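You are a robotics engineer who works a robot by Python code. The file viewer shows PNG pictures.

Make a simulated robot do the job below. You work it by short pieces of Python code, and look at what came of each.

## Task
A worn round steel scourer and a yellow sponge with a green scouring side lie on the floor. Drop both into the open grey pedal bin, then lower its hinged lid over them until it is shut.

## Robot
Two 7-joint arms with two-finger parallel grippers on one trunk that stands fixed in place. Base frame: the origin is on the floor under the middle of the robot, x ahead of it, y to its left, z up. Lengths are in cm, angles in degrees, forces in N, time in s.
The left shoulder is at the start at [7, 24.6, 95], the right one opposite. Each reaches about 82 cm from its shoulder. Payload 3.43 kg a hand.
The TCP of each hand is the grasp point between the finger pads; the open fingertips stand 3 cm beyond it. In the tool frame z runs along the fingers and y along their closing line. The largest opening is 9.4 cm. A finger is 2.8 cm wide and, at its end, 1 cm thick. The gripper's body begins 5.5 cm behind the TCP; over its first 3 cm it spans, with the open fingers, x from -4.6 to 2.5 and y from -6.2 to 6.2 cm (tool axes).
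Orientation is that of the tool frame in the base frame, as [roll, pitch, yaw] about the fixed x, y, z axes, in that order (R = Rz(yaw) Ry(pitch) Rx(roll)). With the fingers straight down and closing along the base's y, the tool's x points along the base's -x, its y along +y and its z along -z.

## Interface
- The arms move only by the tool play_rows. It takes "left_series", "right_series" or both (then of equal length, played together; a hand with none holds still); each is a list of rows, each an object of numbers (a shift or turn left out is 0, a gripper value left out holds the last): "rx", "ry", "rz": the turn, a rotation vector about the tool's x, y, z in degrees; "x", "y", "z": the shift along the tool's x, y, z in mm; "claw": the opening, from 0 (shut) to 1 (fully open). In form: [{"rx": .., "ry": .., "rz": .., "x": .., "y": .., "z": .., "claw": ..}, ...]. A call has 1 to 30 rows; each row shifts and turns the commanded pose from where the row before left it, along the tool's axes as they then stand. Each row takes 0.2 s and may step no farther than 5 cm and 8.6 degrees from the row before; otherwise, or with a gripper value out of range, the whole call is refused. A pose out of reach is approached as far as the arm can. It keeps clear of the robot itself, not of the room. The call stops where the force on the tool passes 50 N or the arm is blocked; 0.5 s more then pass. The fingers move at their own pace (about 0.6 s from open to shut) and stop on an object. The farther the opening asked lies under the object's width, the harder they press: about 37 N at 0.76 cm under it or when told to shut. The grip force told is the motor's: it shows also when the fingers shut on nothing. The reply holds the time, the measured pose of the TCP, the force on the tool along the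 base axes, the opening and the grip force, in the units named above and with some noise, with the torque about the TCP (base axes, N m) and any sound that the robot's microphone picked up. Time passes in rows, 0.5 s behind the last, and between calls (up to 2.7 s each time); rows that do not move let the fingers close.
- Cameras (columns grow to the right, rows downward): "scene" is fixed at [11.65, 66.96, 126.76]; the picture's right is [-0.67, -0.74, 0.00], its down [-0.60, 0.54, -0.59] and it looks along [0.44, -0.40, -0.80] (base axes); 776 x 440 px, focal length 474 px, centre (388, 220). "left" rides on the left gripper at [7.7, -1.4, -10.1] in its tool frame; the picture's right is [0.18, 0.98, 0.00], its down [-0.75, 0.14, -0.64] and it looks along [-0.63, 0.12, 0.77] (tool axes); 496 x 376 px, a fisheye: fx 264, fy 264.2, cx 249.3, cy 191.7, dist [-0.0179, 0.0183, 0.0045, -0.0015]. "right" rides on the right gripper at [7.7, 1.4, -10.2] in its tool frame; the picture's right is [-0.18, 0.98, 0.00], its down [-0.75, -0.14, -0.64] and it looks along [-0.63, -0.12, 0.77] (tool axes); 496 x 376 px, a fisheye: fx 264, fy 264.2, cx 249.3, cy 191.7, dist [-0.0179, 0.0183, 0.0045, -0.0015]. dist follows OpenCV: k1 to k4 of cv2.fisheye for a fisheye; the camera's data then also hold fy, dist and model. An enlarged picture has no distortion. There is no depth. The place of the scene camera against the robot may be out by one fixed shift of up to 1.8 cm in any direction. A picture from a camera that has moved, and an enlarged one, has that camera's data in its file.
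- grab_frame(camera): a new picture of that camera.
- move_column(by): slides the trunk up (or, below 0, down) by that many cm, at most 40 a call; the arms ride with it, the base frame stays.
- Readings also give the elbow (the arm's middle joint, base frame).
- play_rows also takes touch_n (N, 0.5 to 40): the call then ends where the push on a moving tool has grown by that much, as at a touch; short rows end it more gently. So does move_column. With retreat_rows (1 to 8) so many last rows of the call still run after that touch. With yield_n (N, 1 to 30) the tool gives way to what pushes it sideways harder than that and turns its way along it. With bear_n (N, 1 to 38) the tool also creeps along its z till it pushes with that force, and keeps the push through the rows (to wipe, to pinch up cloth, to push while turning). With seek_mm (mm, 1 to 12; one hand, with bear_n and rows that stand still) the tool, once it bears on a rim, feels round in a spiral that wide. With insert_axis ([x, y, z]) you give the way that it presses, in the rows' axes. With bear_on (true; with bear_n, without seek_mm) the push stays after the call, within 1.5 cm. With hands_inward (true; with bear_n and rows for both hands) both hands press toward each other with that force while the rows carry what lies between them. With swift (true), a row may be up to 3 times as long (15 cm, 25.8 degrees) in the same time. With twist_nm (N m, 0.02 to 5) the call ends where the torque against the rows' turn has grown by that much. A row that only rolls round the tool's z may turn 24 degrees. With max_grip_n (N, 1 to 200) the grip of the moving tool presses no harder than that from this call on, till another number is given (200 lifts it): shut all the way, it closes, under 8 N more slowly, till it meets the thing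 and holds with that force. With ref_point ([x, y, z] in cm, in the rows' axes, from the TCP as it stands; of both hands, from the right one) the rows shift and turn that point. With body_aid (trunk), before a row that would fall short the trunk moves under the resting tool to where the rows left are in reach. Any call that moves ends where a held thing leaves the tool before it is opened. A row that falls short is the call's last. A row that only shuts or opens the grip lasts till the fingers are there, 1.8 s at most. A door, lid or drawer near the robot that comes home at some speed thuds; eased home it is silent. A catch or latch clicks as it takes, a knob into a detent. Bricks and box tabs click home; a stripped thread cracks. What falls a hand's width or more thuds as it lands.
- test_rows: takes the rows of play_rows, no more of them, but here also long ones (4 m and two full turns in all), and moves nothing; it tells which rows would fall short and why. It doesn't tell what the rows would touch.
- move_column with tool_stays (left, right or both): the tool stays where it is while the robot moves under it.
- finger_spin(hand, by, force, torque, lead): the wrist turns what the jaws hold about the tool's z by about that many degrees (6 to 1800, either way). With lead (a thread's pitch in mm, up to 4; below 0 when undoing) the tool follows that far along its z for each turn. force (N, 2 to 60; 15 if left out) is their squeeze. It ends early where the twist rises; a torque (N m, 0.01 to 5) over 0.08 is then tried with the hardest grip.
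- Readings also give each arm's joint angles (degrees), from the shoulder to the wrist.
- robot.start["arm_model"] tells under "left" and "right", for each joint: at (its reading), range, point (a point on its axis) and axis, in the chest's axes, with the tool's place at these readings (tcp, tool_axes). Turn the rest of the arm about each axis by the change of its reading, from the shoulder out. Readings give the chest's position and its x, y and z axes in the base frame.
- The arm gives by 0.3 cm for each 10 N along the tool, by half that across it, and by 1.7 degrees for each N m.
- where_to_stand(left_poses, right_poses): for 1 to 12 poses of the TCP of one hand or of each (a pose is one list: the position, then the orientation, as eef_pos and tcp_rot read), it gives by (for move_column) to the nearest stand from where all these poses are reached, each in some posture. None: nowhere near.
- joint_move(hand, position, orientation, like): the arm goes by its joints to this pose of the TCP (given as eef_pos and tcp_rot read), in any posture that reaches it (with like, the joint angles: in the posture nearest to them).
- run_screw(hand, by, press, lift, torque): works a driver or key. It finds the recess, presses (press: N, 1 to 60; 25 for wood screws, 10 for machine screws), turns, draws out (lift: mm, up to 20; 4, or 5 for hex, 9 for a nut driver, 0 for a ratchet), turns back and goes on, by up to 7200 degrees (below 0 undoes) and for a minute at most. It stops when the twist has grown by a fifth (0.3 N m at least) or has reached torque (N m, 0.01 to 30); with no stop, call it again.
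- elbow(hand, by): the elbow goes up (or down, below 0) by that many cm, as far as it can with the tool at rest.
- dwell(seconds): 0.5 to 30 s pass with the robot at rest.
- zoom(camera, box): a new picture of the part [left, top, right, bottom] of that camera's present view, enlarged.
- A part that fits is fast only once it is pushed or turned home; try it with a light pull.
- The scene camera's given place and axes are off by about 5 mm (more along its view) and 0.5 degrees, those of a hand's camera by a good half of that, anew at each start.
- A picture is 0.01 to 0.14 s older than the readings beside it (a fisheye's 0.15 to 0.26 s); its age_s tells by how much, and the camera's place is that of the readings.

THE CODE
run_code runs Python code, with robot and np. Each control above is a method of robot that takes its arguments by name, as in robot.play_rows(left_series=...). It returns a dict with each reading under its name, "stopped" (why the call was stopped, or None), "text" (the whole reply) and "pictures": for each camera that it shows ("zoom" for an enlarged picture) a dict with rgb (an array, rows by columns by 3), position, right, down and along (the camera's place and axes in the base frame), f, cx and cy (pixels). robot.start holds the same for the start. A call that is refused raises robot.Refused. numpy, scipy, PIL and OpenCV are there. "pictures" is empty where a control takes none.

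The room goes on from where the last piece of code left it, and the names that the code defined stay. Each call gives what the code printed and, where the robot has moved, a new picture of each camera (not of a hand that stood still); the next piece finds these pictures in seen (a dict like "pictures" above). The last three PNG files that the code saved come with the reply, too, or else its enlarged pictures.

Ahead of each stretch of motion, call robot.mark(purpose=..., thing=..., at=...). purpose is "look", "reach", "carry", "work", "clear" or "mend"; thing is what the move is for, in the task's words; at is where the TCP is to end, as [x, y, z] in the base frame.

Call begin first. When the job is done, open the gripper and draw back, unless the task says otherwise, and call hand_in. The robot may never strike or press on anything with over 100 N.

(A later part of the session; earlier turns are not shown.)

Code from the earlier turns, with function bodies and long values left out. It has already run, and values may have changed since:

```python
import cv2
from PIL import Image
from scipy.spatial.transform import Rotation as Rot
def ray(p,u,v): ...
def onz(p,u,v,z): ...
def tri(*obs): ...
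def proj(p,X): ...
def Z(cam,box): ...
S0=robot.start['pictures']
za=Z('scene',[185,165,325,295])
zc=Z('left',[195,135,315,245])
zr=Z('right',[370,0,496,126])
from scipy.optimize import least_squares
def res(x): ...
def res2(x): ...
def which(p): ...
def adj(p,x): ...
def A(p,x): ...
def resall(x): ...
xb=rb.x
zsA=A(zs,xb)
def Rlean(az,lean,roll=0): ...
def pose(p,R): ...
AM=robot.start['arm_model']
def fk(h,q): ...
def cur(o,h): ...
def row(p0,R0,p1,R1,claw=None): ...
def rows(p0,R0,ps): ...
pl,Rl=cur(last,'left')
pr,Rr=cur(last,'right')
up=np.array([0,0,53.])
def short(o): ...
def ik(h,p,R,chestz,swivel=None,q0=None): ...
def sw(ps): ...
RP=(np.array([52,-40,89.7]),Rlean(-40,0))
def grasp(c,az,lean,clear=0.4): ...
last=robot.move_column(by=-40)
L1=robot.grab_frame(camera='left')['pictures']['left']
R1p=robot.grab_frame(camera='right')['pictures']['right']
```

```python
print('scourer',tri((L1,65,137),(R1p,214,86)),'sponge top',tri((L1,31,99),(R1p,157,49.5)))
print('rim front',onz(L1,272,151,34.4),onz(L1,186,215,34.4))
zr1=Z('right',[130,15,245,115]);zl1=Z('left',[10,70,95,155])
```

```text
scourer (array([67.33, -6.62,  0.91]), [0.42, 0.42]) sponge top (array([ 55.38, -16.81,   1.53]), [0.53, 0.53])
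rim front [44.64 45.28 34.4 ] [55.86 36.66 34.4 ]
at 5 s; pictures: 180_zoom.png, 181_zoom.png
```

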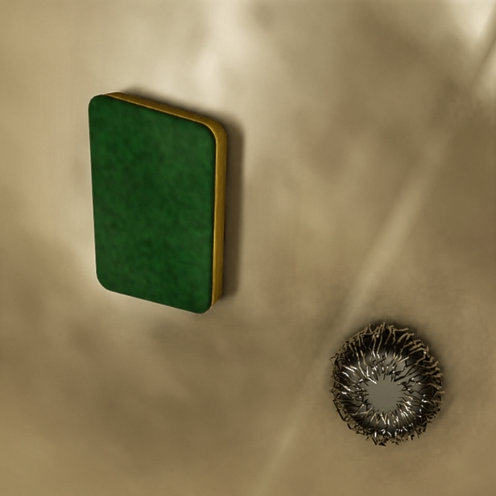

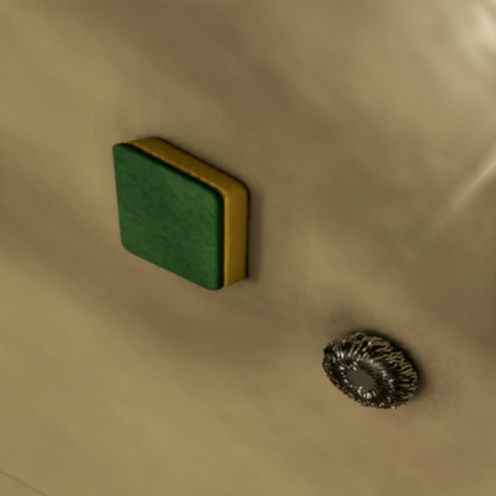

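```python
print(tri((zr1,385,395),(zl1,360,378)),[onz(zr1,*uv,2.8) for uv in[(88,92),(216,127),(210,317),(97,286)]])
last=robot.move_column(by=-13)
print(last['text'])
pl,Rl=cur(last,'left');pr,Rr=cur(last,'right')
from scipy.interpolate import CubicSpline, PchipInterpolator
from scipy.spatial.transform import Slerp, RotationSpline
def path(keys,step=4.0,ang=7.0,n=None,ease=True):
    Pp=np.array([k[0] for k in keys],float);Rs=Rot.from_matrix([k[1] for k in keys])
    d=np.maximum(np.linalg.norm(np.diff(Pp,axis=0),axis=1)/step,np.degrees((Rs[:-1].inv()*Rs[1:]).magnitude())/ang)
    t=np.r_[0,np.cumsum(d)];cs=PchipInterpolator(t,Pp);sl=Slerp(t,Rs)
    tt=np.linspace(0,t[-1],600);Q=cs(tt);RR=sl(tt)
    c=np.r_[0,np.cumsum(np.maximum(np.linalg.norm(np.diff(Q,axis=0),axis=1)/step,np.degrees((RR[:-1].inv()*RR[1:]).magnitude())/ang))]
    if n is None:n=int(np.ceil(c[-1]+(1.6 if ease else 0)))
    w=np.ones(n)
    if ease and n>=4:w[0]=.45;w[1]=.85;w[-2]=.75;w[-1]=.35
    u=np.interp(np.cumsum(w)/w.sum()*c[-1],c,tt)
    return [(cs(x),sl(x).as_matrix()) for x in u]
RP=(np.array([52,-40,38.]),Rlean(-40,0))
for lean,azs in[(35,-40),(35,-45),(38,-40),(40,-40),(45,-27)]:
  for lm in (.6,.8):
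    p1,R1=grasp([67.3,-6.8],azs,lean)
    ps=path([(pl,Rl),([52,20,27.],Rlean(azs*.5,lean*lm)),(p1+[-2.5,2,7],R1)])
    n=len(ps);pr_=path([(pr,Rr),RP],n=n)
    o=robot.test_rows(left_series=rows(pl,Rl,ps+[(p1,R1)]),right_series=rows(pr,Rr,pr_+[RP]));print(lean,azs,lm,n,short(o))
```

```text
(array([67.42, -6.63,  2.46]), [0.32, 0.32]) [array([ 49.36, -17.76,   2.8 ]), array([ 51.99, -11.77,   2.8 ]), array([ 60.7 , -15.83,   2.8 ]), array([ 57.89, -21.7 ,   2.8 ])]
time: 7.5
left_eef_pos: [38.7, 41.69, 35.16]
left_tcp_rot: [180.0, 0.0, -180.0]
left_force: [0.3, 0.9, -0.5]
left_wrist_torque: [0.02, 0.02, 0.02]
left_grip_width: 9.39
left_gripper_force: 0.0
left_joint angles: [169.6, -3.8, -32.2, 116.8, 28.6, -66.6, -18.9]
left_elbow: [14.7, 24.57, 70.26]
right_eef_pos: [58.57, 2.83, 36.8]
right_tcp_rot: [179.9, 0.1, -180.0]
right_force: [0.2, -0.2, 0.1]
right_wrist_torque: [0.01, 0.01, -0.01]
right_grip_width: 9.43
right_gripper_force: 0.2
right_joint angles: [116.5, -6.1, 64.0, 44.3, 92.6, 110.6, -171.4]
right_elbow: [33.01, -18.86, 53.52]
trunk travel left (down, up): [0.0, 84.0]
chest position: [-0.04, -0.05, 42.03]
chest axes: [[1.0, 0.0, -0.0001], [0.0, 1.0, -0.0001], [0.0001, 0.0001, 1.0]]
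35 -40 0.6 17 every row is in reach
35 -40 0.8 17 every row is in reach
35 -45 0.6 17 every row is in reach
35 -45 0.8 17 every row is in reach
38 -40 0.6 17 every row is in reach
38 -40 0.8 17 every row is in reach
40 -40 0.6 17 every row is in reach
40 -40 0.8 17 every row is in reach
45 -27 0.6 17 every row is in reach
45 -27 0.8 17 every row is in reach
at 8 s; pictures: scene, right, left
```

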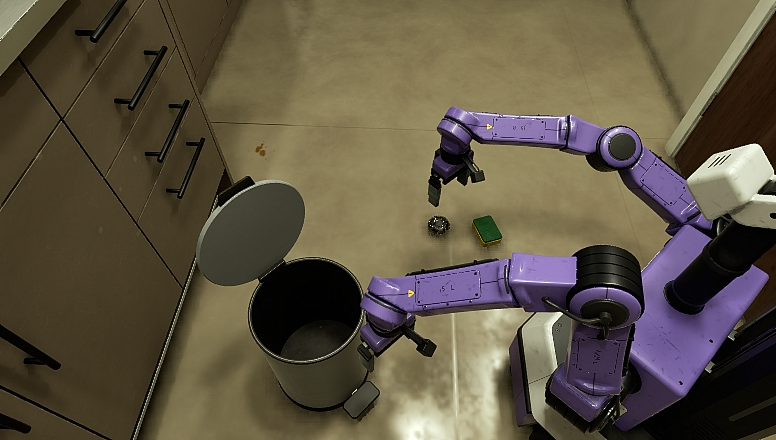

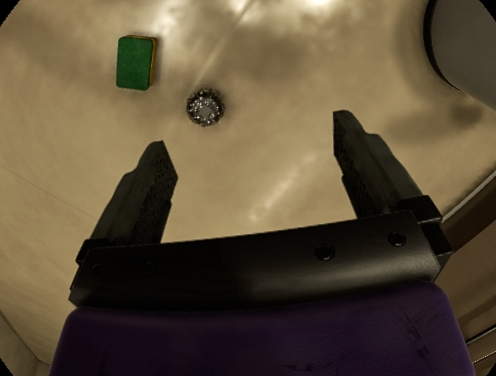

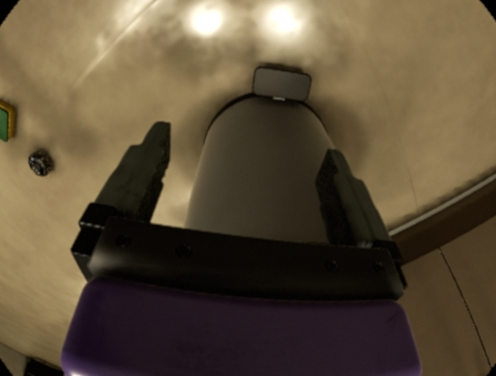

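```python
def box(x0,x1,y0,y1,z0,z1,n=4):
    g=np.meshgrid(np.linspace(x0,x1,n),np.linspace(y0,y1,n),np.linspace(z0,z1,n));return np.stack([a.ravel() for a in g],1)
def handpts(w=9.4):
    return np.vstack([box(-1.4,1.4,w/2,w/2+1.3,-5.5,3),box(-1.4,1.4,-w/2-1.3,-w/2,-5.5,3),box(-4.6,2.5,-6.2,6.2,-10,-5.5,6),box(6.5,11,-3.4,.6,-13.5,-9),box(-4.5,4.5,-4.5,4.5,-22,-10)])
BC=np.array([56.46,48.45]);LC=np.array([69.9,49.15,47.34]);LN=np.array([np.cos(.06)*np.cos(.07),np.sin(.06),-np.sin(.07)])
def clear(ps,w=9.4,extra=None):
    H=handpts(w)
    if extra is not None:H=np.vstack([H,extra])
    out=[]
    for e in ps:
        X=H@e[1].T+e[0];rr=np.linalg.norm(X[:,:2]-BC,axis=1)
        db=np.hypot(np.maximum(np.abs(rr-11.9)-.5,0),np.maximum(X[:,2]-34.5,0)).min()
        v=X-LC;h=v@LN;dl=np.hypot(np.maximum(abs(h)-.6,0),np.maximum(np.linalg.norm(v-np.outer(h,LN),axis=1)-12.4,0)).min()
        out.append((db,dl,X[:,2].min()))
    return np.array(out)
p1,R1=grasp([67.3,-6.8],-40,35)
ps=path([(pl,Rl),([44,28,32.],Rlean(-12,14)),([53,17,25.],Rlean(-24,26)),(p1+[-2.5,2,7],R1)])
n=len(ps);pr_=path([(pr,Rr),RP],n=n)
c=clear(ps);print(c.min(0))
o=robot.test_rows(left_series=rows(pl,Rl,ps+[(p1,R1)]),right_series=rows(pr,Rr,pr_+[RP]));print(n,short(o))
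if 'every row' in o['text'] and c[:,0].min()>2.5:
    robot.mark(purpose='reach',thing='steel scourer',at=[float(v) for v in p1])
    last=robot.play_rows(left_series=rows(pl,Rl,ps),right_series=rows(pr,Rr,pr_));print(last['text'])
    cmd=ps[-1];print(cmd[0])
```

```text
[ 3.02 20.75  7.4 ]
17 left: row 4, 5 (row 4: the arm would meet the robot's body; short by 1.2 cm and 2.0 degrees; another posture of the arm reaches the last pose)
at 8 s; pictures: scene
```

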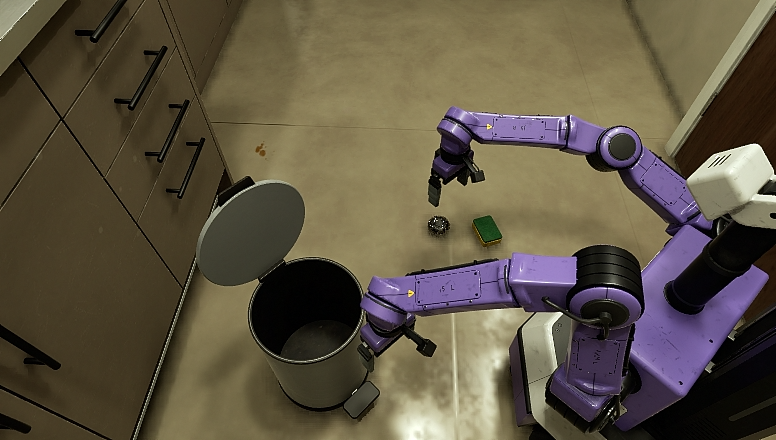

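```python
best=None
for k1 in [([45,28.5,31.],Rlean(-14,10)),([45,28,30.],Rlean(-14,8)),([46,29,31.],Rlean(-14,12)),([46,28,31.],Rlean(-16,12))]:
    ps=path([(pl,Rl),k1,([53,17,24.],Rlean(-26,24)),(p1+[-2.5,2,7],R1)])
    n=len(ps);pr_=path([(pr,Rr),RP],n=n);c=clear(ps)
    o=robot.test_rows(left_series=rows(pl,Rl,ps+[(p1,R1)]),right_series=rows(pr,Rr,pr_+[RP]));print(n,c.min(0),short(o))
    if 'every row' in o['text'] and c[:,0].min()>2.3:best=(ps,pr_);break
if best:
    robot.mark(purpose='reach',thing='steel scourer',at=[float(v) for v in p1])
    last=robot.play_rows(left_series=rows(pl,Rl,ps),right_series=rows(pr,Rr,pr_));print(last['text'])
    cmd=ps[-1];print(cmd[0])
```

```text
17 [ 2.37 19.96  7.4 ] every row is in reach
time: 11.5
left_eef_pos: [64.3, -4.43, 10.56]
left_tcp_rot: [180.0, 34.7, 140.0]
left_force: [0.9, -0.8, 0.1]
left_wrist_torque: [0.0, 0.0, -0.01]
left_grip_width: 9.39
left_gripper_force: 0.0
left_joint angles: [109.5, -21.2, 10.6, 64.3, 36.4, -14.2, -44.2]
left_elbow: [32.83, 13.81, 48.06]
right_eef_pos: [51.87, -39.88, 38.08]
right_tcp_rot: [-179.8, 0.1, 140.1]
right_force: [1.2, 0.2, 0.0]
right_wrist_torque: [-0.02, 0.0, 0.04]
right_grip_width: 9.43
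right_gripper_force: 0.1
right_joint angles: [142.0, 57.0, 43.6, 85.8, 78.0, 113.1, -158.8]
right_elbow: [19.63, -47.97, 54.56]
left joints allow a turn about the tool's z of: [200.0, -20.0]
right joints allow a turn about the tool's z of: [340.0, -10.0]
trunk travel left (down, up): [0.0, 84.0]
chest position: [-0.03, -0.07, 42.03]
chest axes: [[1.0, 0.0001, -0.0002], [-0.0001, 1.0, 0.0002], [0.0002, -0.0002, 1.0]]
[64.36 -4.43 10.66]
at 11 s; pictures: scene, right, left
```

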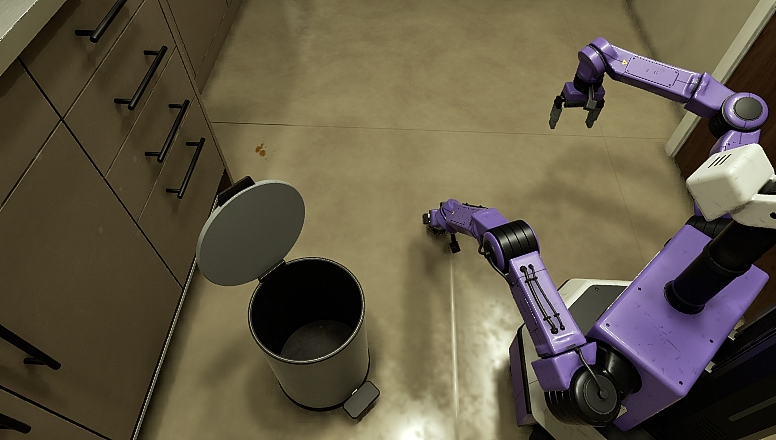

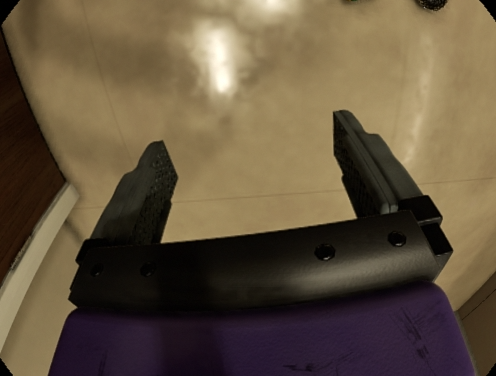

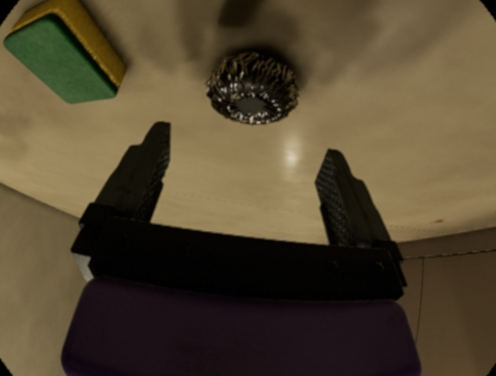

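```python
L2=seen['left']
print(tri((L2,250,105),(zr1,385,395)),tri((L2,250,105),(zsA,226,175)))
a=onz(L2,206,86,1.6);b=onz(L2,299,93,1.6);print(a,b,(a+b)/2,np.linalg.norm(a-b))
im=cv2.resize(L2['rgb'],None,fx=2,fy=2,interpolation=cv2.INTER_CUBIC).copy()
th=np.linspace(0,2*np.pi,40)
def draw(im,p,X,col,s=2):
    for u,v in proj(p,X):cv2.circle(im,(int(u*s),int(v*s)),1,col,-1)
draw(im,L2,np.stack([67.3+3.6*np.cos(th),-6.8+3.6*np.sin(th),1.6+0*th],1),(255,0,0))
pl,Rl=cur(last,'left')
draw(im,L2,np.vstack([box(-1.4,1.4,4.7,4.7,-5.5,3),box(-1.4,1.4,-4.7,-4.7,-5.5,3)])@Rl.T+pl,(0,255,255))
draw(im,L2,np.array([[61.11,-15.85,3],[58.51,-21.78,3],[49.86,-17.84,3],[52.42,-11.83,3]]),(255,0,255))
Image.fromarray(im).save('ov.png')
```

```text
(array([66.71, -6.53,  3.88]), [0.04, 0.04]) (array([67.12, -6.76,  3.5 ]), [0.11, 0.11])
[ 65.7  -10.26   1.6 ] [69.33 -4.05  1.6 ] [67.51 -7.16  1.6 ] 7.191353580722319
at 11 s; pictures: ov.png
```

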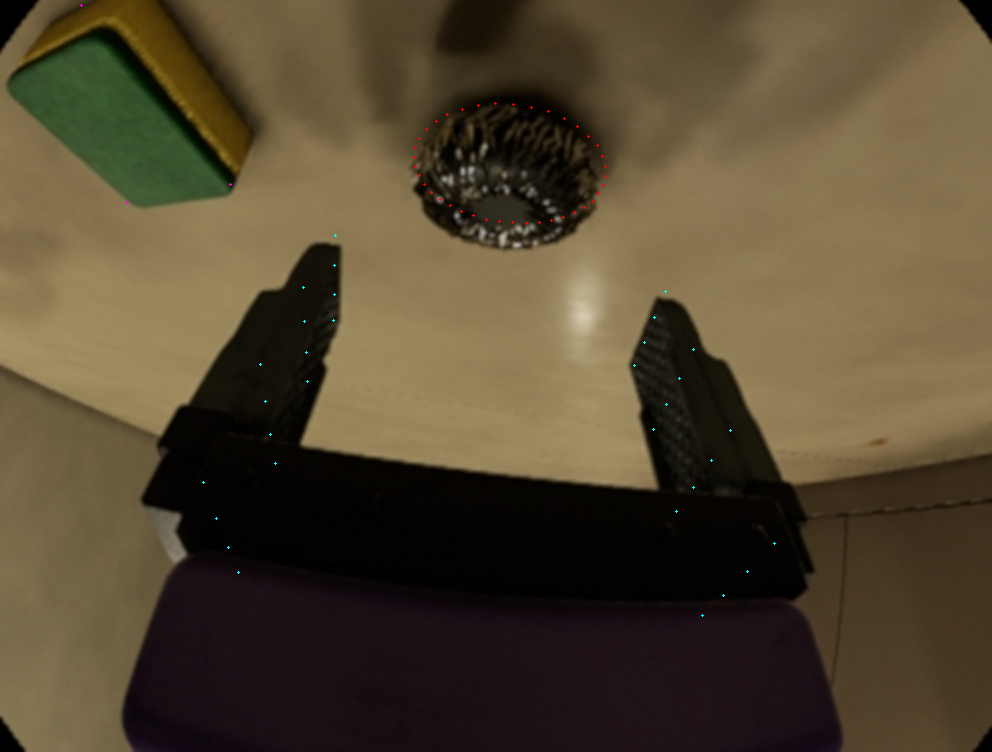

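```python
def brief(o):
    print('stopped',o['stopped'],{k:o[k] for k in o if k.startswith('left')},[l for l in o['text'].split('\n') if not l.startswith(('left','right','chest','trunk'))])
p1,R1=grasp([67.15,-6.9],-40,35,clear=0.5)
ps=path([cmd,(p1,R1)],step=2.5)
robot.mark(purpose='reach',thing='steel scourer',at=[float(v) for v in p1])
last=robot.play_rows(left_series=rows(*cmd,ps)+[{}, {'claw':0}],max_grip_n=20);brief(last);cmd=(p1,R1);print(p1)
```

```text
stopped None {'left_eef_pos': [66.65, -6.62, 3.75], 'left_tcp_rot': [179.6, 35.0, 140.0], 'left_force': [0.5, 0.0, 1.9], 'left_mean force': [0.09, -0.02, 0.77], 'left_wrist_torque': [0.01, 0.01, 0.0], 'left_grip_width': 3.77, 'left_gripper_force': 13.6, 'left_joint angles': [87.7, -24.2, 2.2, 36.8, 25.2, -21.3, -28.4], 'left_elbow': [33.08, 12.68, 37.8], "left joints allow a turn about the tool's z of": [180.0, -200.0]} ['time: 16.6']
[66.71 -6.53  3.76]
at 17 s; pictures: scene, left
```

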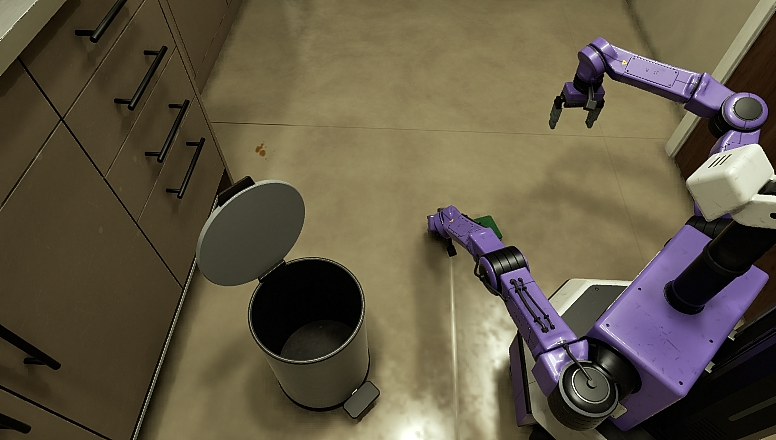

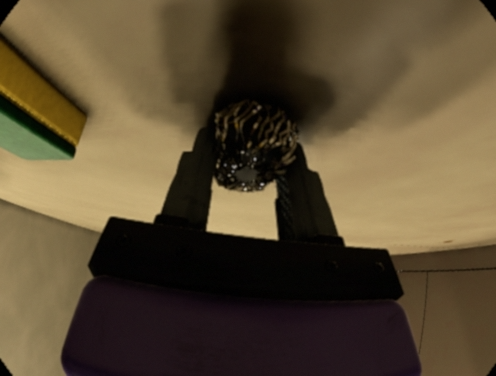

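```python
held=box(-4,4,-2.5,2.5,-1,5.5)
for lb in(30,40,50):
 for lm in(35,45,60):
  for l2 in (35,40):
    p2,R2=grasp([55.35,-16.9],-25,l2,.5)
    kb=(np.array([55.3,48.0,38.5]),Rlean(15,lb));km=(np.array([58.5,25,39.]),Rlean(-10,lm))
    keys=[(p1+[-1.5,2,8],R1),km,kb,km,(p2+[-2,1.2,7],R2),(p2,R2)]
    o=robot.test_rows(left_series=rows(*cmd,keys));print(lb,lm,l2,short(o)[:140])
```

```text
30 35 35 every row is in reach
30 35 40 every row is in reach
30 45 35 every row is in reach
30 45 40 every row is in reach
30 60 35 every row is in reach
30 60 40 every row is in reach
40 35 35 every row is in reach
40 35 40 every row is in reach
40 45 35 every row is in reach
40 45 40 every row is in reach
40 60 35 every row is in reach
40 60 40 every row is in reach
50 35 35 every row is in reach
50 35 40 every row is in reach
50 45 35 every row is in reach
50 45 40 every row is in reach
50 60 35 every row is in reach
50 60 40 every row is in reach
at 17 s; pictures: scene
```

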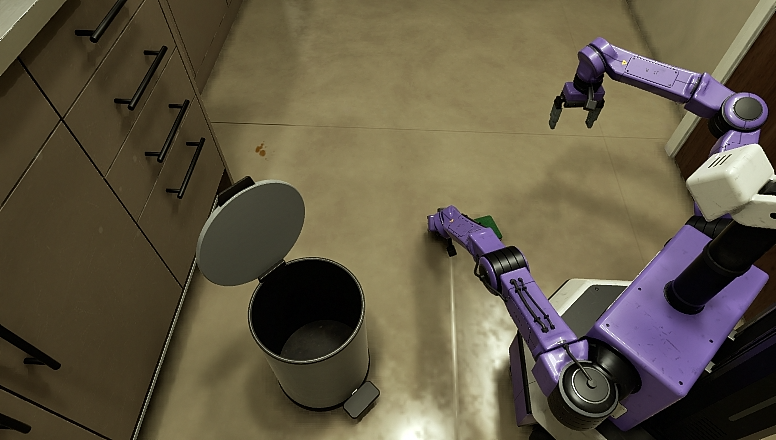

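```python
kb=(np.array([55.3,48.0,37.5]),Rlean(10,35))
keys=[cmd,(p1+[-1.5,1.8,8],R1),([62,12,31.],Rlean(-22,38)),([58,32,42.5],Rlean(-4,38)),([55.8,44,42.],Rlean(6,35)),kb]
ps=path(keys);c=clear(ps,4,held);print(len(ps),c.min(0),c[-1])
o=robot.test_rows(left_series=rows(*cmd,ps));print(short(o))
if 'every row' in o['text'] and c[:,:2].min()>1.5:
    robot.mark(purpose='carry',thing='steel scourer',at=[float(v) for v in kb[0]])
    last=robot.play_rows(left_series=rows(*cmd,ps));brief(last);cmd=ps[-1]
```

```text
21 [ 1.1   5.7  -1.31] [ 5.05  6.51 30.7 ]
every row is in reach
at 17 s; pictures: scene
```

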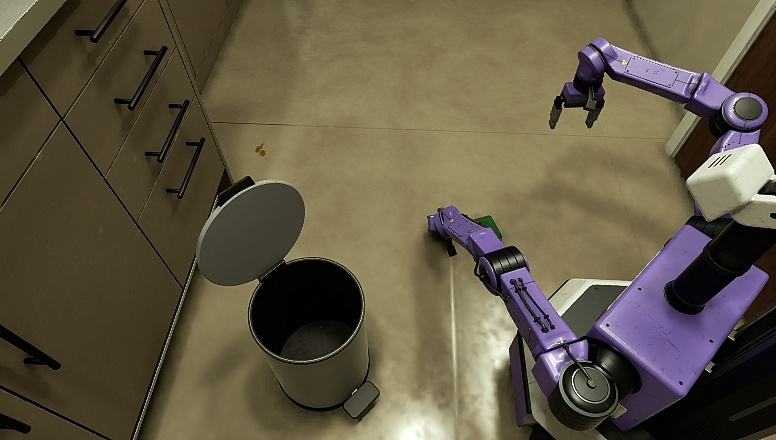

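```python
robot.mark(purpose='carry',thing='steel scourer',at=[float(v) for v in kb[0]])
last=robot.play_rows(left_series=rows(*cmd,ps));brief(last);cmd=ps[-1]
```

```text
stopped None {'left_eef_pos': [55.36, 48.08, 37.45], 'left_tcp_rot': [179.9, 34.9, -170.0], 'left_force': [0.5, 0.1, -1.0], 'left_wrist_torque': [-0.02, -0.03, 0.0], 'left_grip_width': 1.09, 'left_gripper_force': 12.5, 'left_joint angles': [163.4, 14.4, -25.3, 100.1, 21.1, -30.4, -22.4], 'left_elbow': [17.55, 32.86, 67.95], "left joints allow a turn about the tool's z of": [180.0, -220.0]} ['time: 21.6']
at 22 s; pictures: scene, left
```

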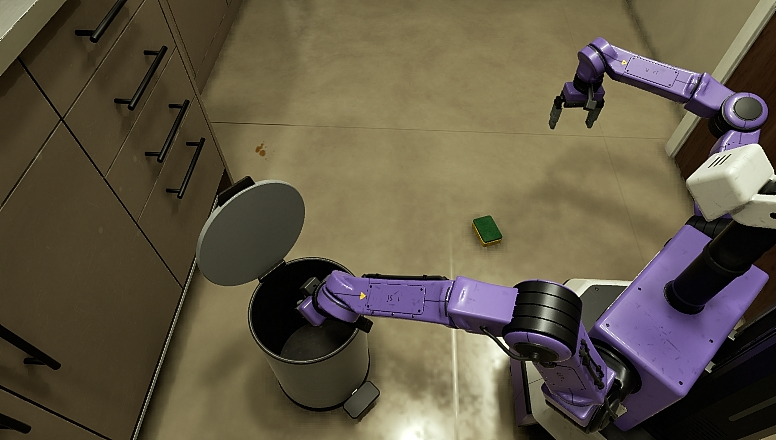

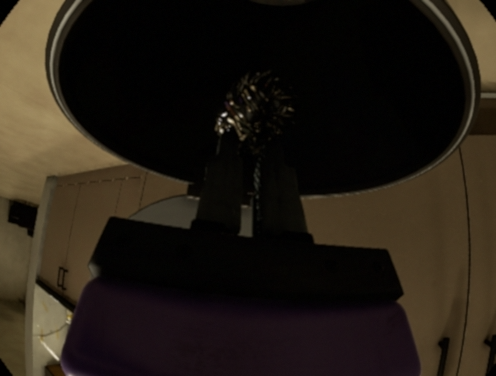

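```python
L3=seen['left']
robot.mark(purpose='clear',thing='steel scourer',at=[float(v) for v in kb[0]])
last=robot.play_rows(left_series=[{'claw':1}]);brief(last)
zz=Z('scene',[240,245,390,385])
```

```text
stopped None {'left_eef_pos': [55.39, 48.07, 37.43], 'left_tcp_rot': [179.8, 34.9, -170.1], 'left_force': [0.2, -0.4, 0.2], 'left_mean force': [-0.22, -0.15, -0.14], 'left_wrist_torque': [-0.02, 0.01, -0.01], 'left_grip_width': 9.39, 'left_gripper_force': 0.1, 'left_joint angles': [163.3, 14.3, -25.2, 100.0, 21.0, -30.3, -22.4], 'left_elbow': [17.55, 32.86, 67.95], "left joints allow a turn about the tool's z of": [180.0, -220.0]} ['time: 22.3']
at 22 s; pictures: scene, left, 225_zoom.png
```

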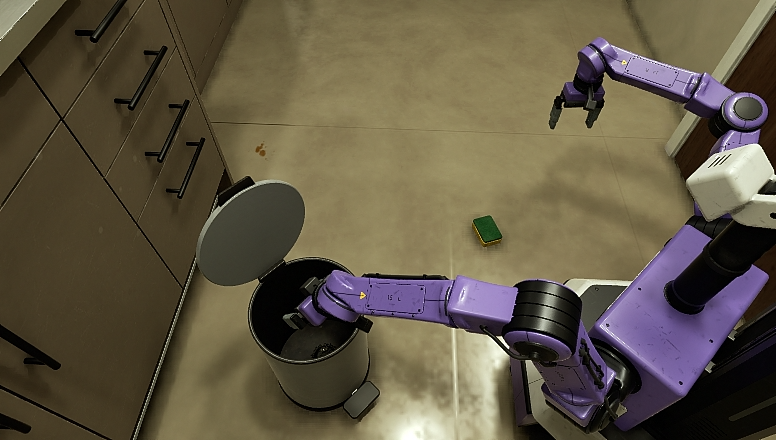

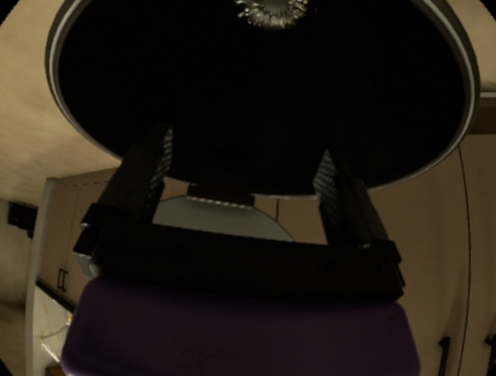

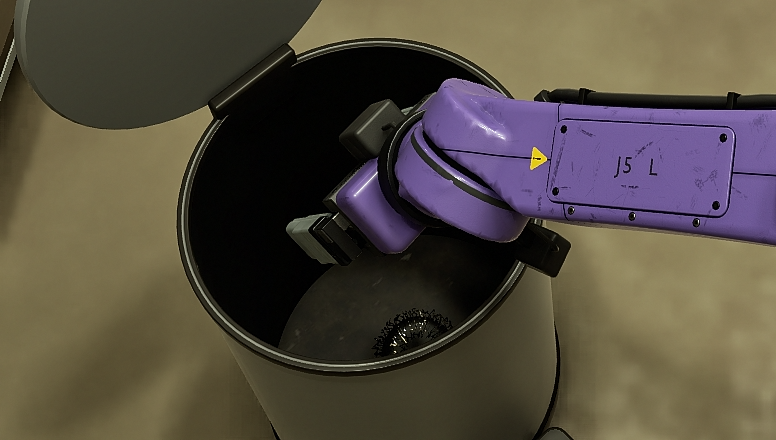

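```python
ok=False
for l2,lm in [(35,38),(35,45),(40,45),(40,55),(45,55)]:
    p2,R2=grasp([55.35,-16.95],-25,l2,.4)
    keys=[cmd,([55.8,43.5,41.5],Rlean(5,36)),([57.5,30,41.5],Rlean(-8,lm)),([58,6,30.],Rlean(-22,lm)),(p2+[-1.5,1.0,7],R2)]
    ps=path(keys);c=clear(ps)
    o=robot.test_rows(left_series=rows(*cmd,ps+[(p2,R2)]));print(len(ps),c.min(0),short(o))
    if 'every row' in o['text'] and c[:,:2].min()>2:ok=True;break
if ok:
    robot.mark(purpose='reach',thing='yellow sponge',at=[float(v) for v in p2])
    last=robot.play_rows(left_series=rows(*cmd,ps));brief(last);cmd=ps[-1];print(cmd[0])
```

```text
21 [3.76 8.63 7.4 ] left: row 14 (row 14: the arm would meet the robot's body; short by 1.9 cm and 0.0 degrees; another posture of the arm reaches the last pose)
21 [3.79 8.51 7.4 ] every row is in reach
stopped None {'left_eef_pos': [53.18, -15.64, 10.56], 'left_tcp_rot': [180.0, 35.1, 155.0], 'left_force': [-0.3, -0.5, 0.8], 'left_wrist_torque': [-0.03, -0.01, 0.01], 'left_grip_width': 9.39, 'left_gripper_force': 0.0, 'left_joint angles': [100.8, -14.8, 49.5, 74.5, 58.9, 45.3, -107.5], 'left_elbow': [34.32, 14.82, 45.14], "left joints allow a turn about the tool's z of": [70.0, -310.0]} ['time: 28.8']
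[ 53.33 -15.71  10.66]
at 29 s; pictures: scene, left
```

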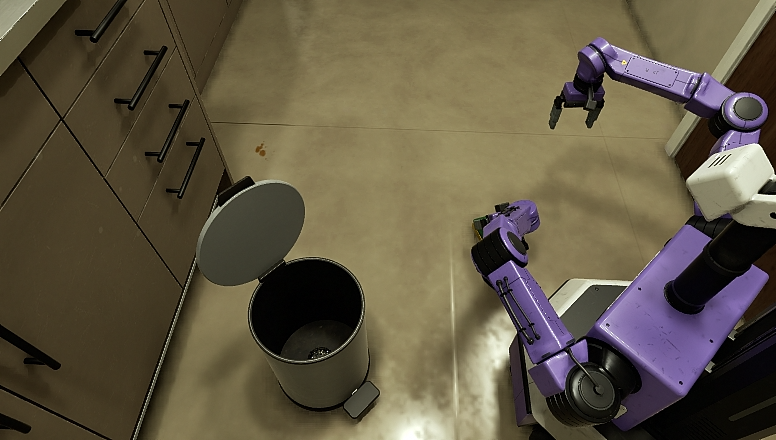

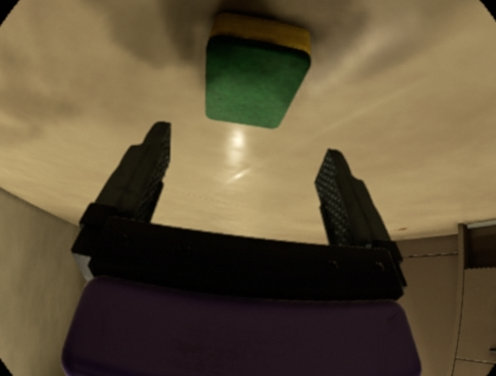

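```python
L4=seen['left']
C=np.array([onz(L4,*uv,3) for uv in[(207,36),(315,54),(278,129),(205,119)]]);print(C,C.mean(0))
cc=C.mean(0)[:2]
if np.linalg.norm(cc-[55.35,-16.95])<0.8:
    p2,R2=grasp((cc+[55.35,-16.95])/2,-25,35,.35)
    ps=path([cmd,(p2,R2)],step=2.5)
    robot.mark(purpose='reach',thing='yellow sponge',at=[float(v) for v in p2])
    last=robot.play_rows(left_series=rows(*cmd,ps)+[{}, {'claw':0.45}]);brief(last);cmd=(p2,R2);print(p2)
```

```text
[[ 50.21 -17.99   3.  ]
 [ 52.6  -12.38   3.  ]
 [ 61.21 -16.19   3.  ]
 [ 58.8  -22.02   3.  ]] [ 55.71 -17.14   3.  ]
stopped None {'left_eef_pos': [54.9, -16.65, 3.48], 'left_tcp_rot': [179.9, 35.1, 154.8], 'left_force': [-1.1, -0.6, 3.2], 'left_mean force': [0.23, 0.1, 0.58], 'left_wrist_torque': [-0.02, -0.03, -0.03], 'left_grip_width': 4.47, 'left_gripper_force': 8.5, 'left_joint angles': [83.9, -17.7, 50.7, 57.4, 52.6, 44.5, -114.5], 'left_elbow': [33.27, 13.86, 37.28], "left joints allow a turn about the tool's z of": [60.0, -220.0]} ['time: 32.8']
[ 55.01 -16.8    3.61]
at 33 s; pictures: scene, left
```

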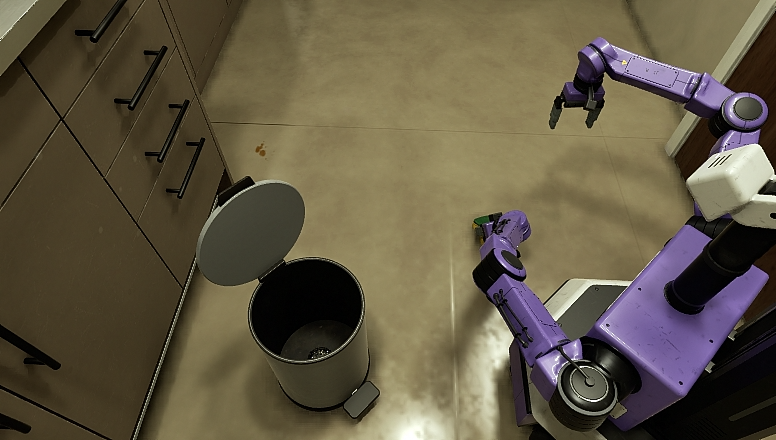

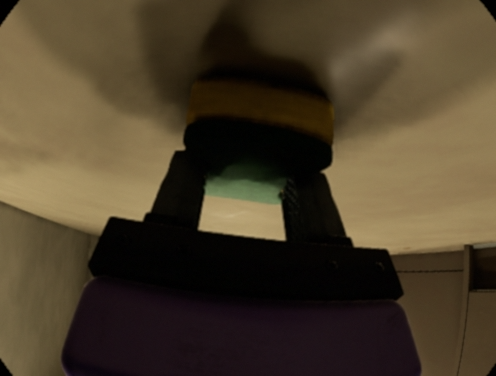

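```python
robot.mark(purpose='carry',thing='yellow sponge',at=[55.3,48.0,37.5])
last=robot.move_column(by=30);brief(last);print(last['chest position'])
cmd=(cmd[0]+[0,0,30],cmd[1])
PHI=3.8;U=np.array([np.cos(np.radians(PHI)),np.sin(np.radians(PHI)),0]);EZ=np.array([0,0,1.])
HG=np.array([68.85,49.2,34.9])
def lidpose(th,al,r,h,roll):
    t=np.radians(th);e=-np.cos(t)*U+np.sin(t)*EZ;n=np.sin(t)*U+np.cos(t)*EZ
    R=Rlean(PHI,90-th+al,roll);return HG+r*e+h*n-3*R[:,2],R
for roll in(90,-90):
  for al in(25,30,35):
    keys=[([57,10,40.],Rlean(-12,40)),([56,42,42.],Rlean(4,35)),kb,lidpose(95,al,30,-1,roll),lidpose(95,al,24.2,0,roll),lidpose(65,0,25.1,0,roll),lidpose(40,0,25.1,0,roll),lidpose(20,-5,25.1,0,roll),lidpose(0,-10,25.1,0,roll),lidpose(0,-10,32,0,roll)]
    o=robot.test_rows(left_series=rows(*cmd,keys));print(roll,al,short(o))
```

```text
stopped None {'left_eef_pos': [54.83, -16.71, 33.41], 'left_tcp_rot': [179.8, 35.2, 154.8], 'left_force': [-1.2, 0.3, 0.3], 'left_wrist_torque': [-0.02, -0.02, 0.01], 'left_grip_width': 4.39, 'left_gripper_force': 8.2, 'left_joint angles': [83.4, -17.7, 50.8, 57.0, 52.3, 44.5, -114.8], 'left_elbow': [33.26, 13.64, 67.05]} ['time: 36.9']
[-0.05, 0.06, 71.95]
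90 25 left: row 7 (row 7: joint 1, 7 at its end (1 is at the shoulder); short by 3.7 cm and 8.0 degrees; another posture of the arm reaches the last pose)
90 30 left: row 7 (row 7: joint 1, 7 at its end (1 is at the shoulder); short by 3.7 cm and 8.0 degrees; another posture of the arm reaches the last pose)
90 35 left: row 7 (row 7: joint 1, 7 at its end (1 is at the shoulder); short by 3.7 cm and 8.0 degrees; another posture of the arm reaches the last pose)
-90 25 every row is in reach
-90 30 every row is in reach
-90 35 every row is in reach
at 37 s; pictures: scene, right, left
```

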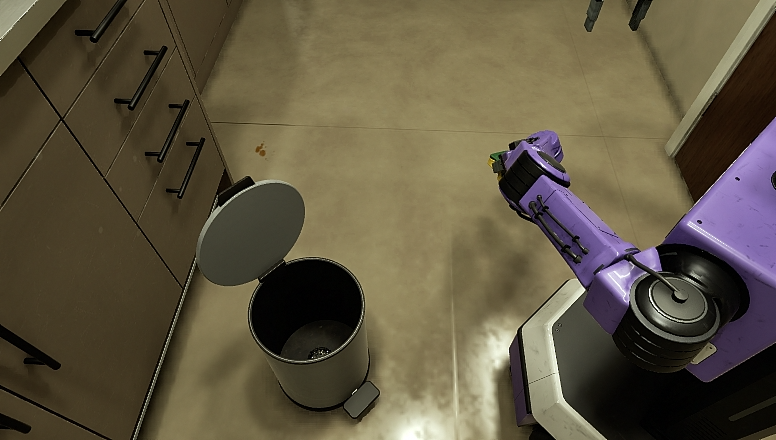

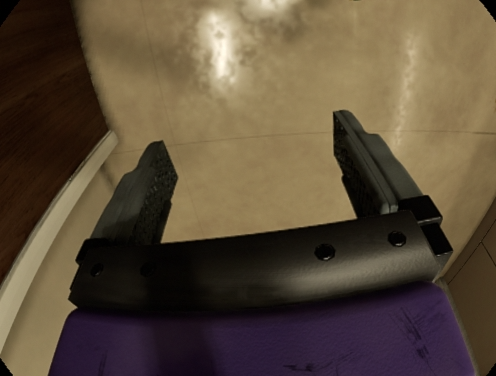

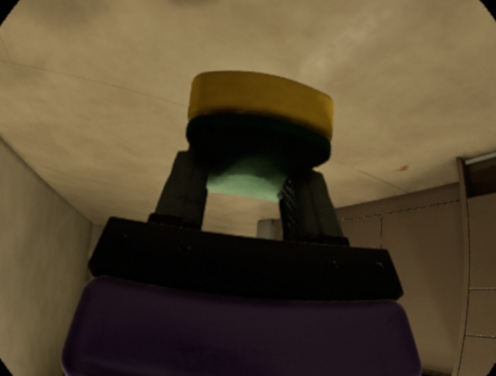

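```python
sp=(box(-5.5,5.5,-3.5,3.5,0,3.3)@Rot.from_euler('z',-25,degrees=True).as_matrix().T+[55.5,-17,0]-p2)@R2
kb2=(np.array([55.3,48.0,37.5]),Rlean(20,35))
keys=[cmd,([56,10,40.],Rlean(-8,38)),([56,32,42.5],Rlean(8,36)),([55.6,44,42.],Rlean(17,35)),kb2]
ps=path(keys);c=clear(ps,4.5,sp);print(len(ps),c.min(0),clear([kb2],9.4))
tail=[lidpose(95,30,30,-1,-90),lidpose(95,30,24.2,0,-90),lidpose(65,0,25.1,0,-90),lidpose(40,0,25.1,0,-90),lidpose(20,-5,25.1,0,-90),lidpose(0,-10,25.1,0,-90),lidpose(0,-10,32,0,-90)]
o=robot.test_rows(left_series=rows(*cmd,ps+tail));print(short(o))
if 'every row' in o['text'] and c[:,:2].min()>2:
    last=robot.play_rows(left_series=rows(*cmd,ps));brief(last);cmd=ps[-1]
```

```text
19 [ 3.82  6.42 30.5 ] [[ 5.07  8.8  34.24]]
every row is in reach
stopped None {'left_eef_pos': [55.3, 48.02, 37.49], 'left_tcp_rot': [-179.5, 34.9, -159.7], 'left_force': [0.4, -0.2, -0.1], 'left_wrist_torque': [-0.02, 0.0, 0.0], 'left_grip_width': 4.39, 'left_gripper_force': 7.9, 'left_joint angles': [117.2, 61.1, 20.0, 94.3, 41.7, 30.3, -102.2], 'left_elbow': [21.23, 49.71, 76.54], "left joints allow a turn about the tool's z of": [260.0, -300.0]} ['time: 41.3']
at 41 s; pictures: scene, left
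```

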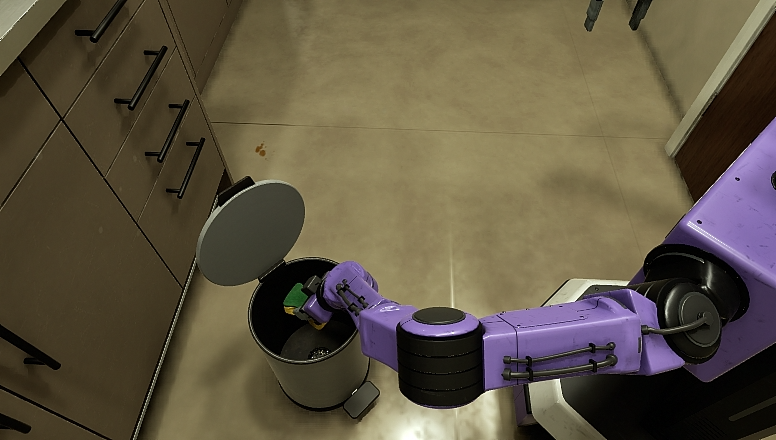

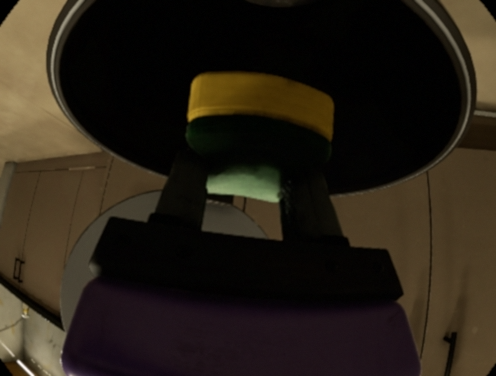

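```python
robot.mark(purpose='clear',thing='yellow sponge',at=[55.3,48.0,37.5])
last=robot.play_rows(left_series=[{'claw':0.9}]);brief(last)
zz=Z('scene',[240,245,390,385])
```

```text
stopped None {'left_eef_pos': [55.3, 48.0, 37.47], 'left_tcp_rot': [-179.8, 34.9, -159.7], 'left_force': [-0.3, -0.5, 0.1], 'left_mean force': [-0.01, -0.02, -0.18], 'left_wrist_torque': [0.02, 0.01, -0.01], 'left_grip_width': 8.5, 'left_gripper_force': 0.1, 'left_joint angles': [117.2, 61.0, 20.0, 94.3, 41.7, 30.3, -102.2], 'left_elbow': [21.23, 49.71, 76.54], "left joints allow a turn about the tool's z of": [260.0, -300.0]} ['time: 42.0', 'heard: thud']
at 42 s; pictures: scene, left, 245_zoom.png
```

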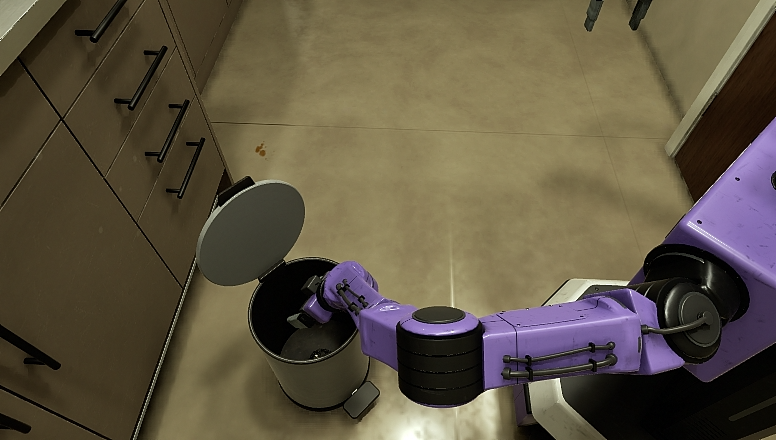

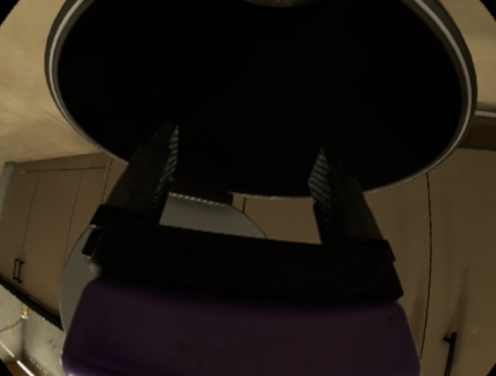

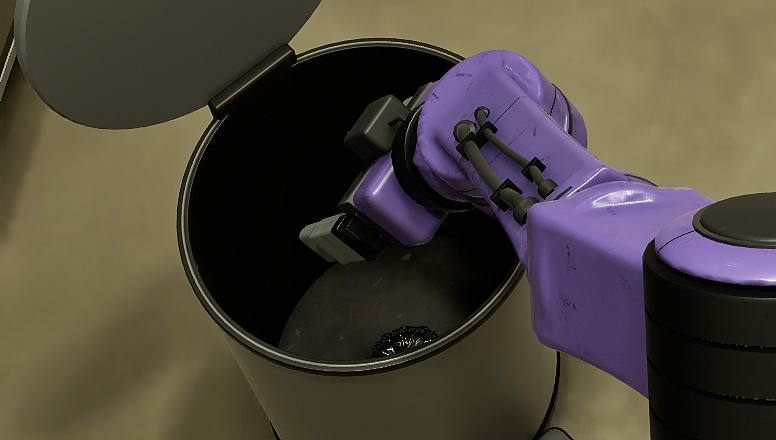

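```python
pre=lidpose(95,28,30.2,-1.2,-90)
keys=[cmd,([56.5,48.3,48.],Rlean(14,30,-30)),([61.5,48.8,62.],Rlean(7,25,-68)),pre]
ps=path(keys);c=clear(ps,7);print(len(ps),c.min(0),pre[0])
g=np.array([[x,y,3] for x in np.arange(45,68,1.5) for y in np.arange(37,60,1.5) if np.hypot(x-BC[0],y-BC[1])<11])
for i,(p,R) in enumerate(ps):
    cam=dict(L2);cam.update(position=p+R@[7.7,-1.4,-10.1],right=R@[.18,.98,0],down=R@[-.75,.14,-.64],along=R@[-.63,.12,.77])
    uv=proj(cam,g);o=cam['position'];X=g+(o-g)*((34.4-3)/(o[2]-3))
    vis=(np.linalg.norm(X[:,:2]-BC,axis=1)<11.5)&(uv[:,0]>0)&(uv[:,0]<496)&(uv[:,1]>0)
    print(i,p,round(vis.mean(),2),uv.mean(0),c[i])
print(short(robot.test_rows(left_series=rows(*cmd,ps+tail[1:]))))
```

```text
13 [ 6.2   3.43 35.3 ] [69.11 49.22 67.85]
0 [55.32 48.03 38.72] 0.0 [282.19 -60.76] [ 6.2   9.02 35.3 ]
1 [55.49 48.09 41.05] 0.02 [296.51 -56.37] [ 7.34  8.77 37.34]
2 [55.83 48.17 43.81] 0.04 [312.86 -49.06] [ 8.83  8.35 39.8 ]
3 [56.27 48.26 46.62] 0.1 [328.03 -39.31] [10.84  7.86 42.34]
4 [56.78 48.35 49.5 ] 0.19 [340.17 -28.34] [13.19  7.32 45.01]
5 [57.51 48.44 52.56] 0.31 [350.05 -16.9 ] [15.97  6.61 47.93]
6 [58.49 48.54 55.67] 0.46 [358.8   -4.02] [18.78  5.71 50.93]
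7 [59.69 48.65 58.66] 0.67 [366.08  10.31] [21.42  4.62 53.86]
8 [61.1  48.77 61.36] 0.85 [371.63  25.97] [23.76  3.43 56.54]
9 [62.95 48.9  63.7 ] 1.0 [376.18  41.27] [25.65  3.58 58.9 ]
10 [65.62 49.04 65.8 ] 1.0 [381.11  57.83] [27.12  4.69 61.06]
11 [67.97 49.16 67.23] 1.0 [383.99  71.41] [28.22  5.39 62.56]
12 [69.11 49.22 67.85] 0.99 [384.86  78.  ] [28.77  5.04 63.21]
every row is in reach
at 44 s; pictures: scene
```

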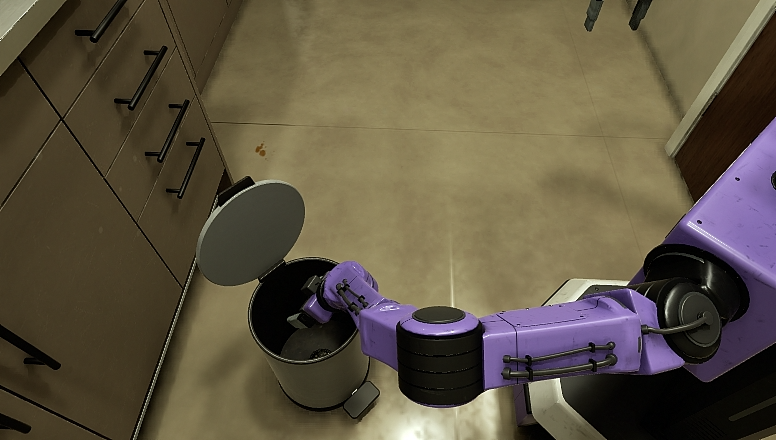

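```python
n=len(ps);ps3=[(p,R,float(np.interp(i,[0,7],[0.9,0.45]))) for i,(p,R) in enumerate(ps)]
robot.mark(purpose='reach',thing='bin lid',at=[float(v) for v in lidpose(95,28,24.2,0,-90)[0]])
last=robot.play_rows(left_series=rows(*cmd,ps3));brief(last);cmd=ps[-1]
zq=Z('left',[300,10,460,160]);zt=Z('left',[170,40,350,220]);zs2=Z('scene',[170,110,330,260])
```

```text
stopped None {'left_eef_pos': [69.09, 49.17, 67.57], 'left_tcp_rot': [-157.3, 0.0, -86.2], 'left_force': [1.2, 1.0, -1.1], 'left_wrist_torque': [0.01, -0.02, 0.0], 'left_grip_width': 4.2, 'left_gripper_force': 0.0, 'left_joint angles': [120.1, 36.5, 38.3, 36.4, 109.0, 81.9, -120.7], 'left_elbow': [29.25, 40.27, 82.18], "left joints allow a turn about the tool's z of": [50.0, -300.0]} ['time: 46.9']
at 47 s; pictures: scene, left, 250_zoom.png, 251_zoom.png, 252_zoom.png
```

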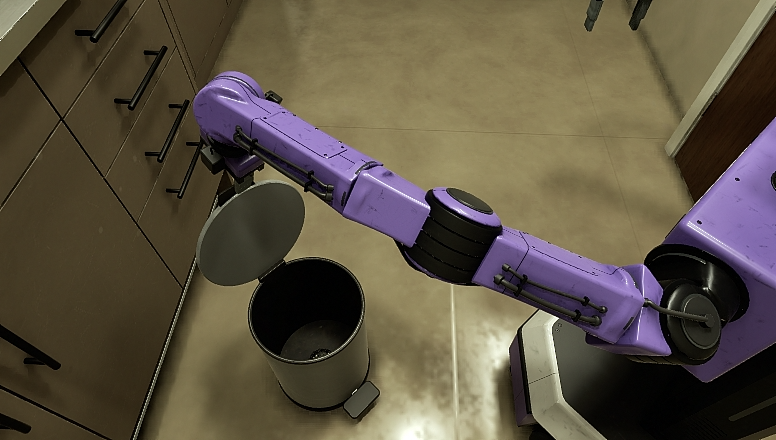

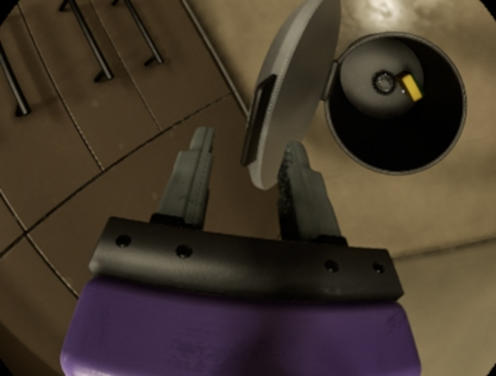

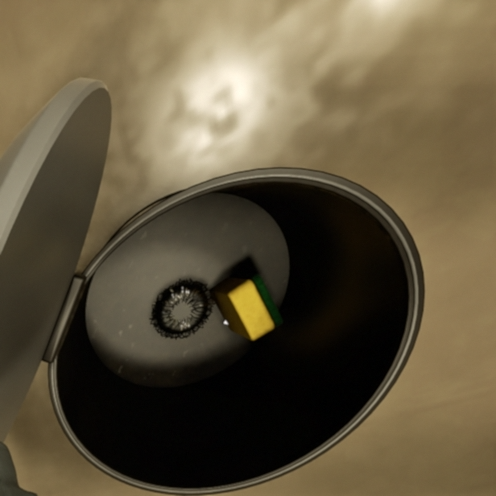

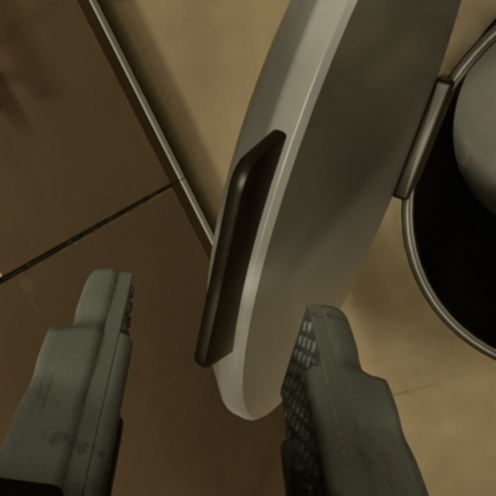

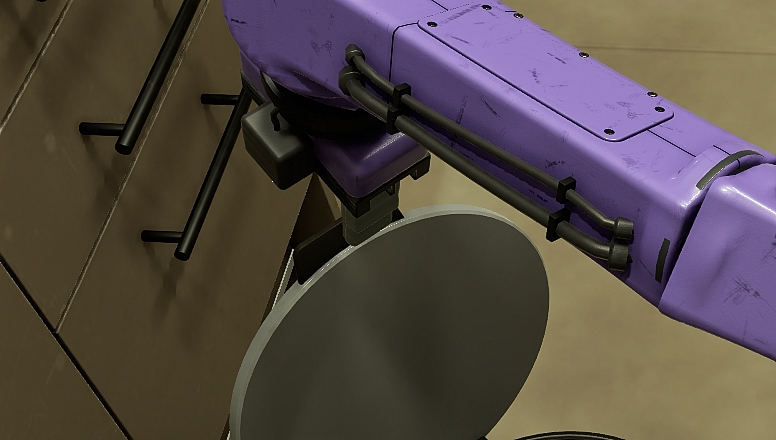

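```python
L5=seen['left'];zaA=A(za,xb);zcA=A(zc,xb);zrA=A(zr,xb)
print('tb-',tri((zt,285,133),(zaA,389,65),(zcA,183,369)))
print('tb+',tri((zt,233,350),(zaA,271,141),(zcA,324,380)))
print('t-',tri((zt,240,170),(zaA,368,37),(zcA,190,408)))
print('t+',tri((zt,203,362),(zaA,262,100),(zcA,318,417)))
print('h-',tri((zt,445,81),(zaA,487,324),(zcA,203,95)))
print('h+',tri((zt,402,198),(zaA,402,389),(zcA,301,102)))
V=np.cross(EZ,U)
def lidpts(th,X):
    t=np.radians(th);e=-np.cos(t)*U+np.sin(t)*EZ;n=np.sin(t)*U+np.cos(t)*EZ
    return HG+X@np.array([e,V,n])
def overlay(p,thl,name,s=2):
    im=cv2.resize(p['rgb'],None,fx=s,fy=s,interpolation=cv2.INTER_CUBIC).copy();th=np.linspace(0,2*np.pi,120)
    for h,col in((-.5,(255,0,0)),(.5,(0,255,0))):draw(im,p,lidpts(thl,np.stack([12.3+12.25*np.cos(th),12.25*np.sin(th),h+0*th],1)),col,s)
    draw(im,p,lidpts(thl,box(26.7,26.7,-3.5,3.5,-.25,.25,6)),(0,255,255),s)
    draw(im,p,lidpts(thl,box(0,0,-3.5,3.5,0,0,6)),(255,255,0),s)
    draw(im,p,np.stack([BC[0]+12.3*np.cos(th),BC[1]+12.3*np.sin(th),34.36+0*th],1),(255,0,255),s)
    Image.fromarray(im).save(name)
overlay(zt,95,'o1.png');overlay(L3,95,'o2.png');overlay(zaA,95,'o3.png')
```

```text
tb- (array([71.11, 45.62, 59.3 ]), [0.36, 0.17, 0.2])
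tb+ (array([70.68, 53.11, 59.23]), [0.17, 0.07, 0.12])
t- (array([71.31, 46.14, 61.84]), [0.39, 0.16, 0.25])
t+ (array([71.06, 52.56, 61.65]), [0.03, 0.15, 0.17])
h- (array([68.67, 45.92, 35.33]), [0.49, 0.28, 0.21])
h+ (array([68.14, 52.73, 35.31]), [0.42, 0.19, 0.27])
at 47 s; pictures: o1.png, o2.png, o3.png
```

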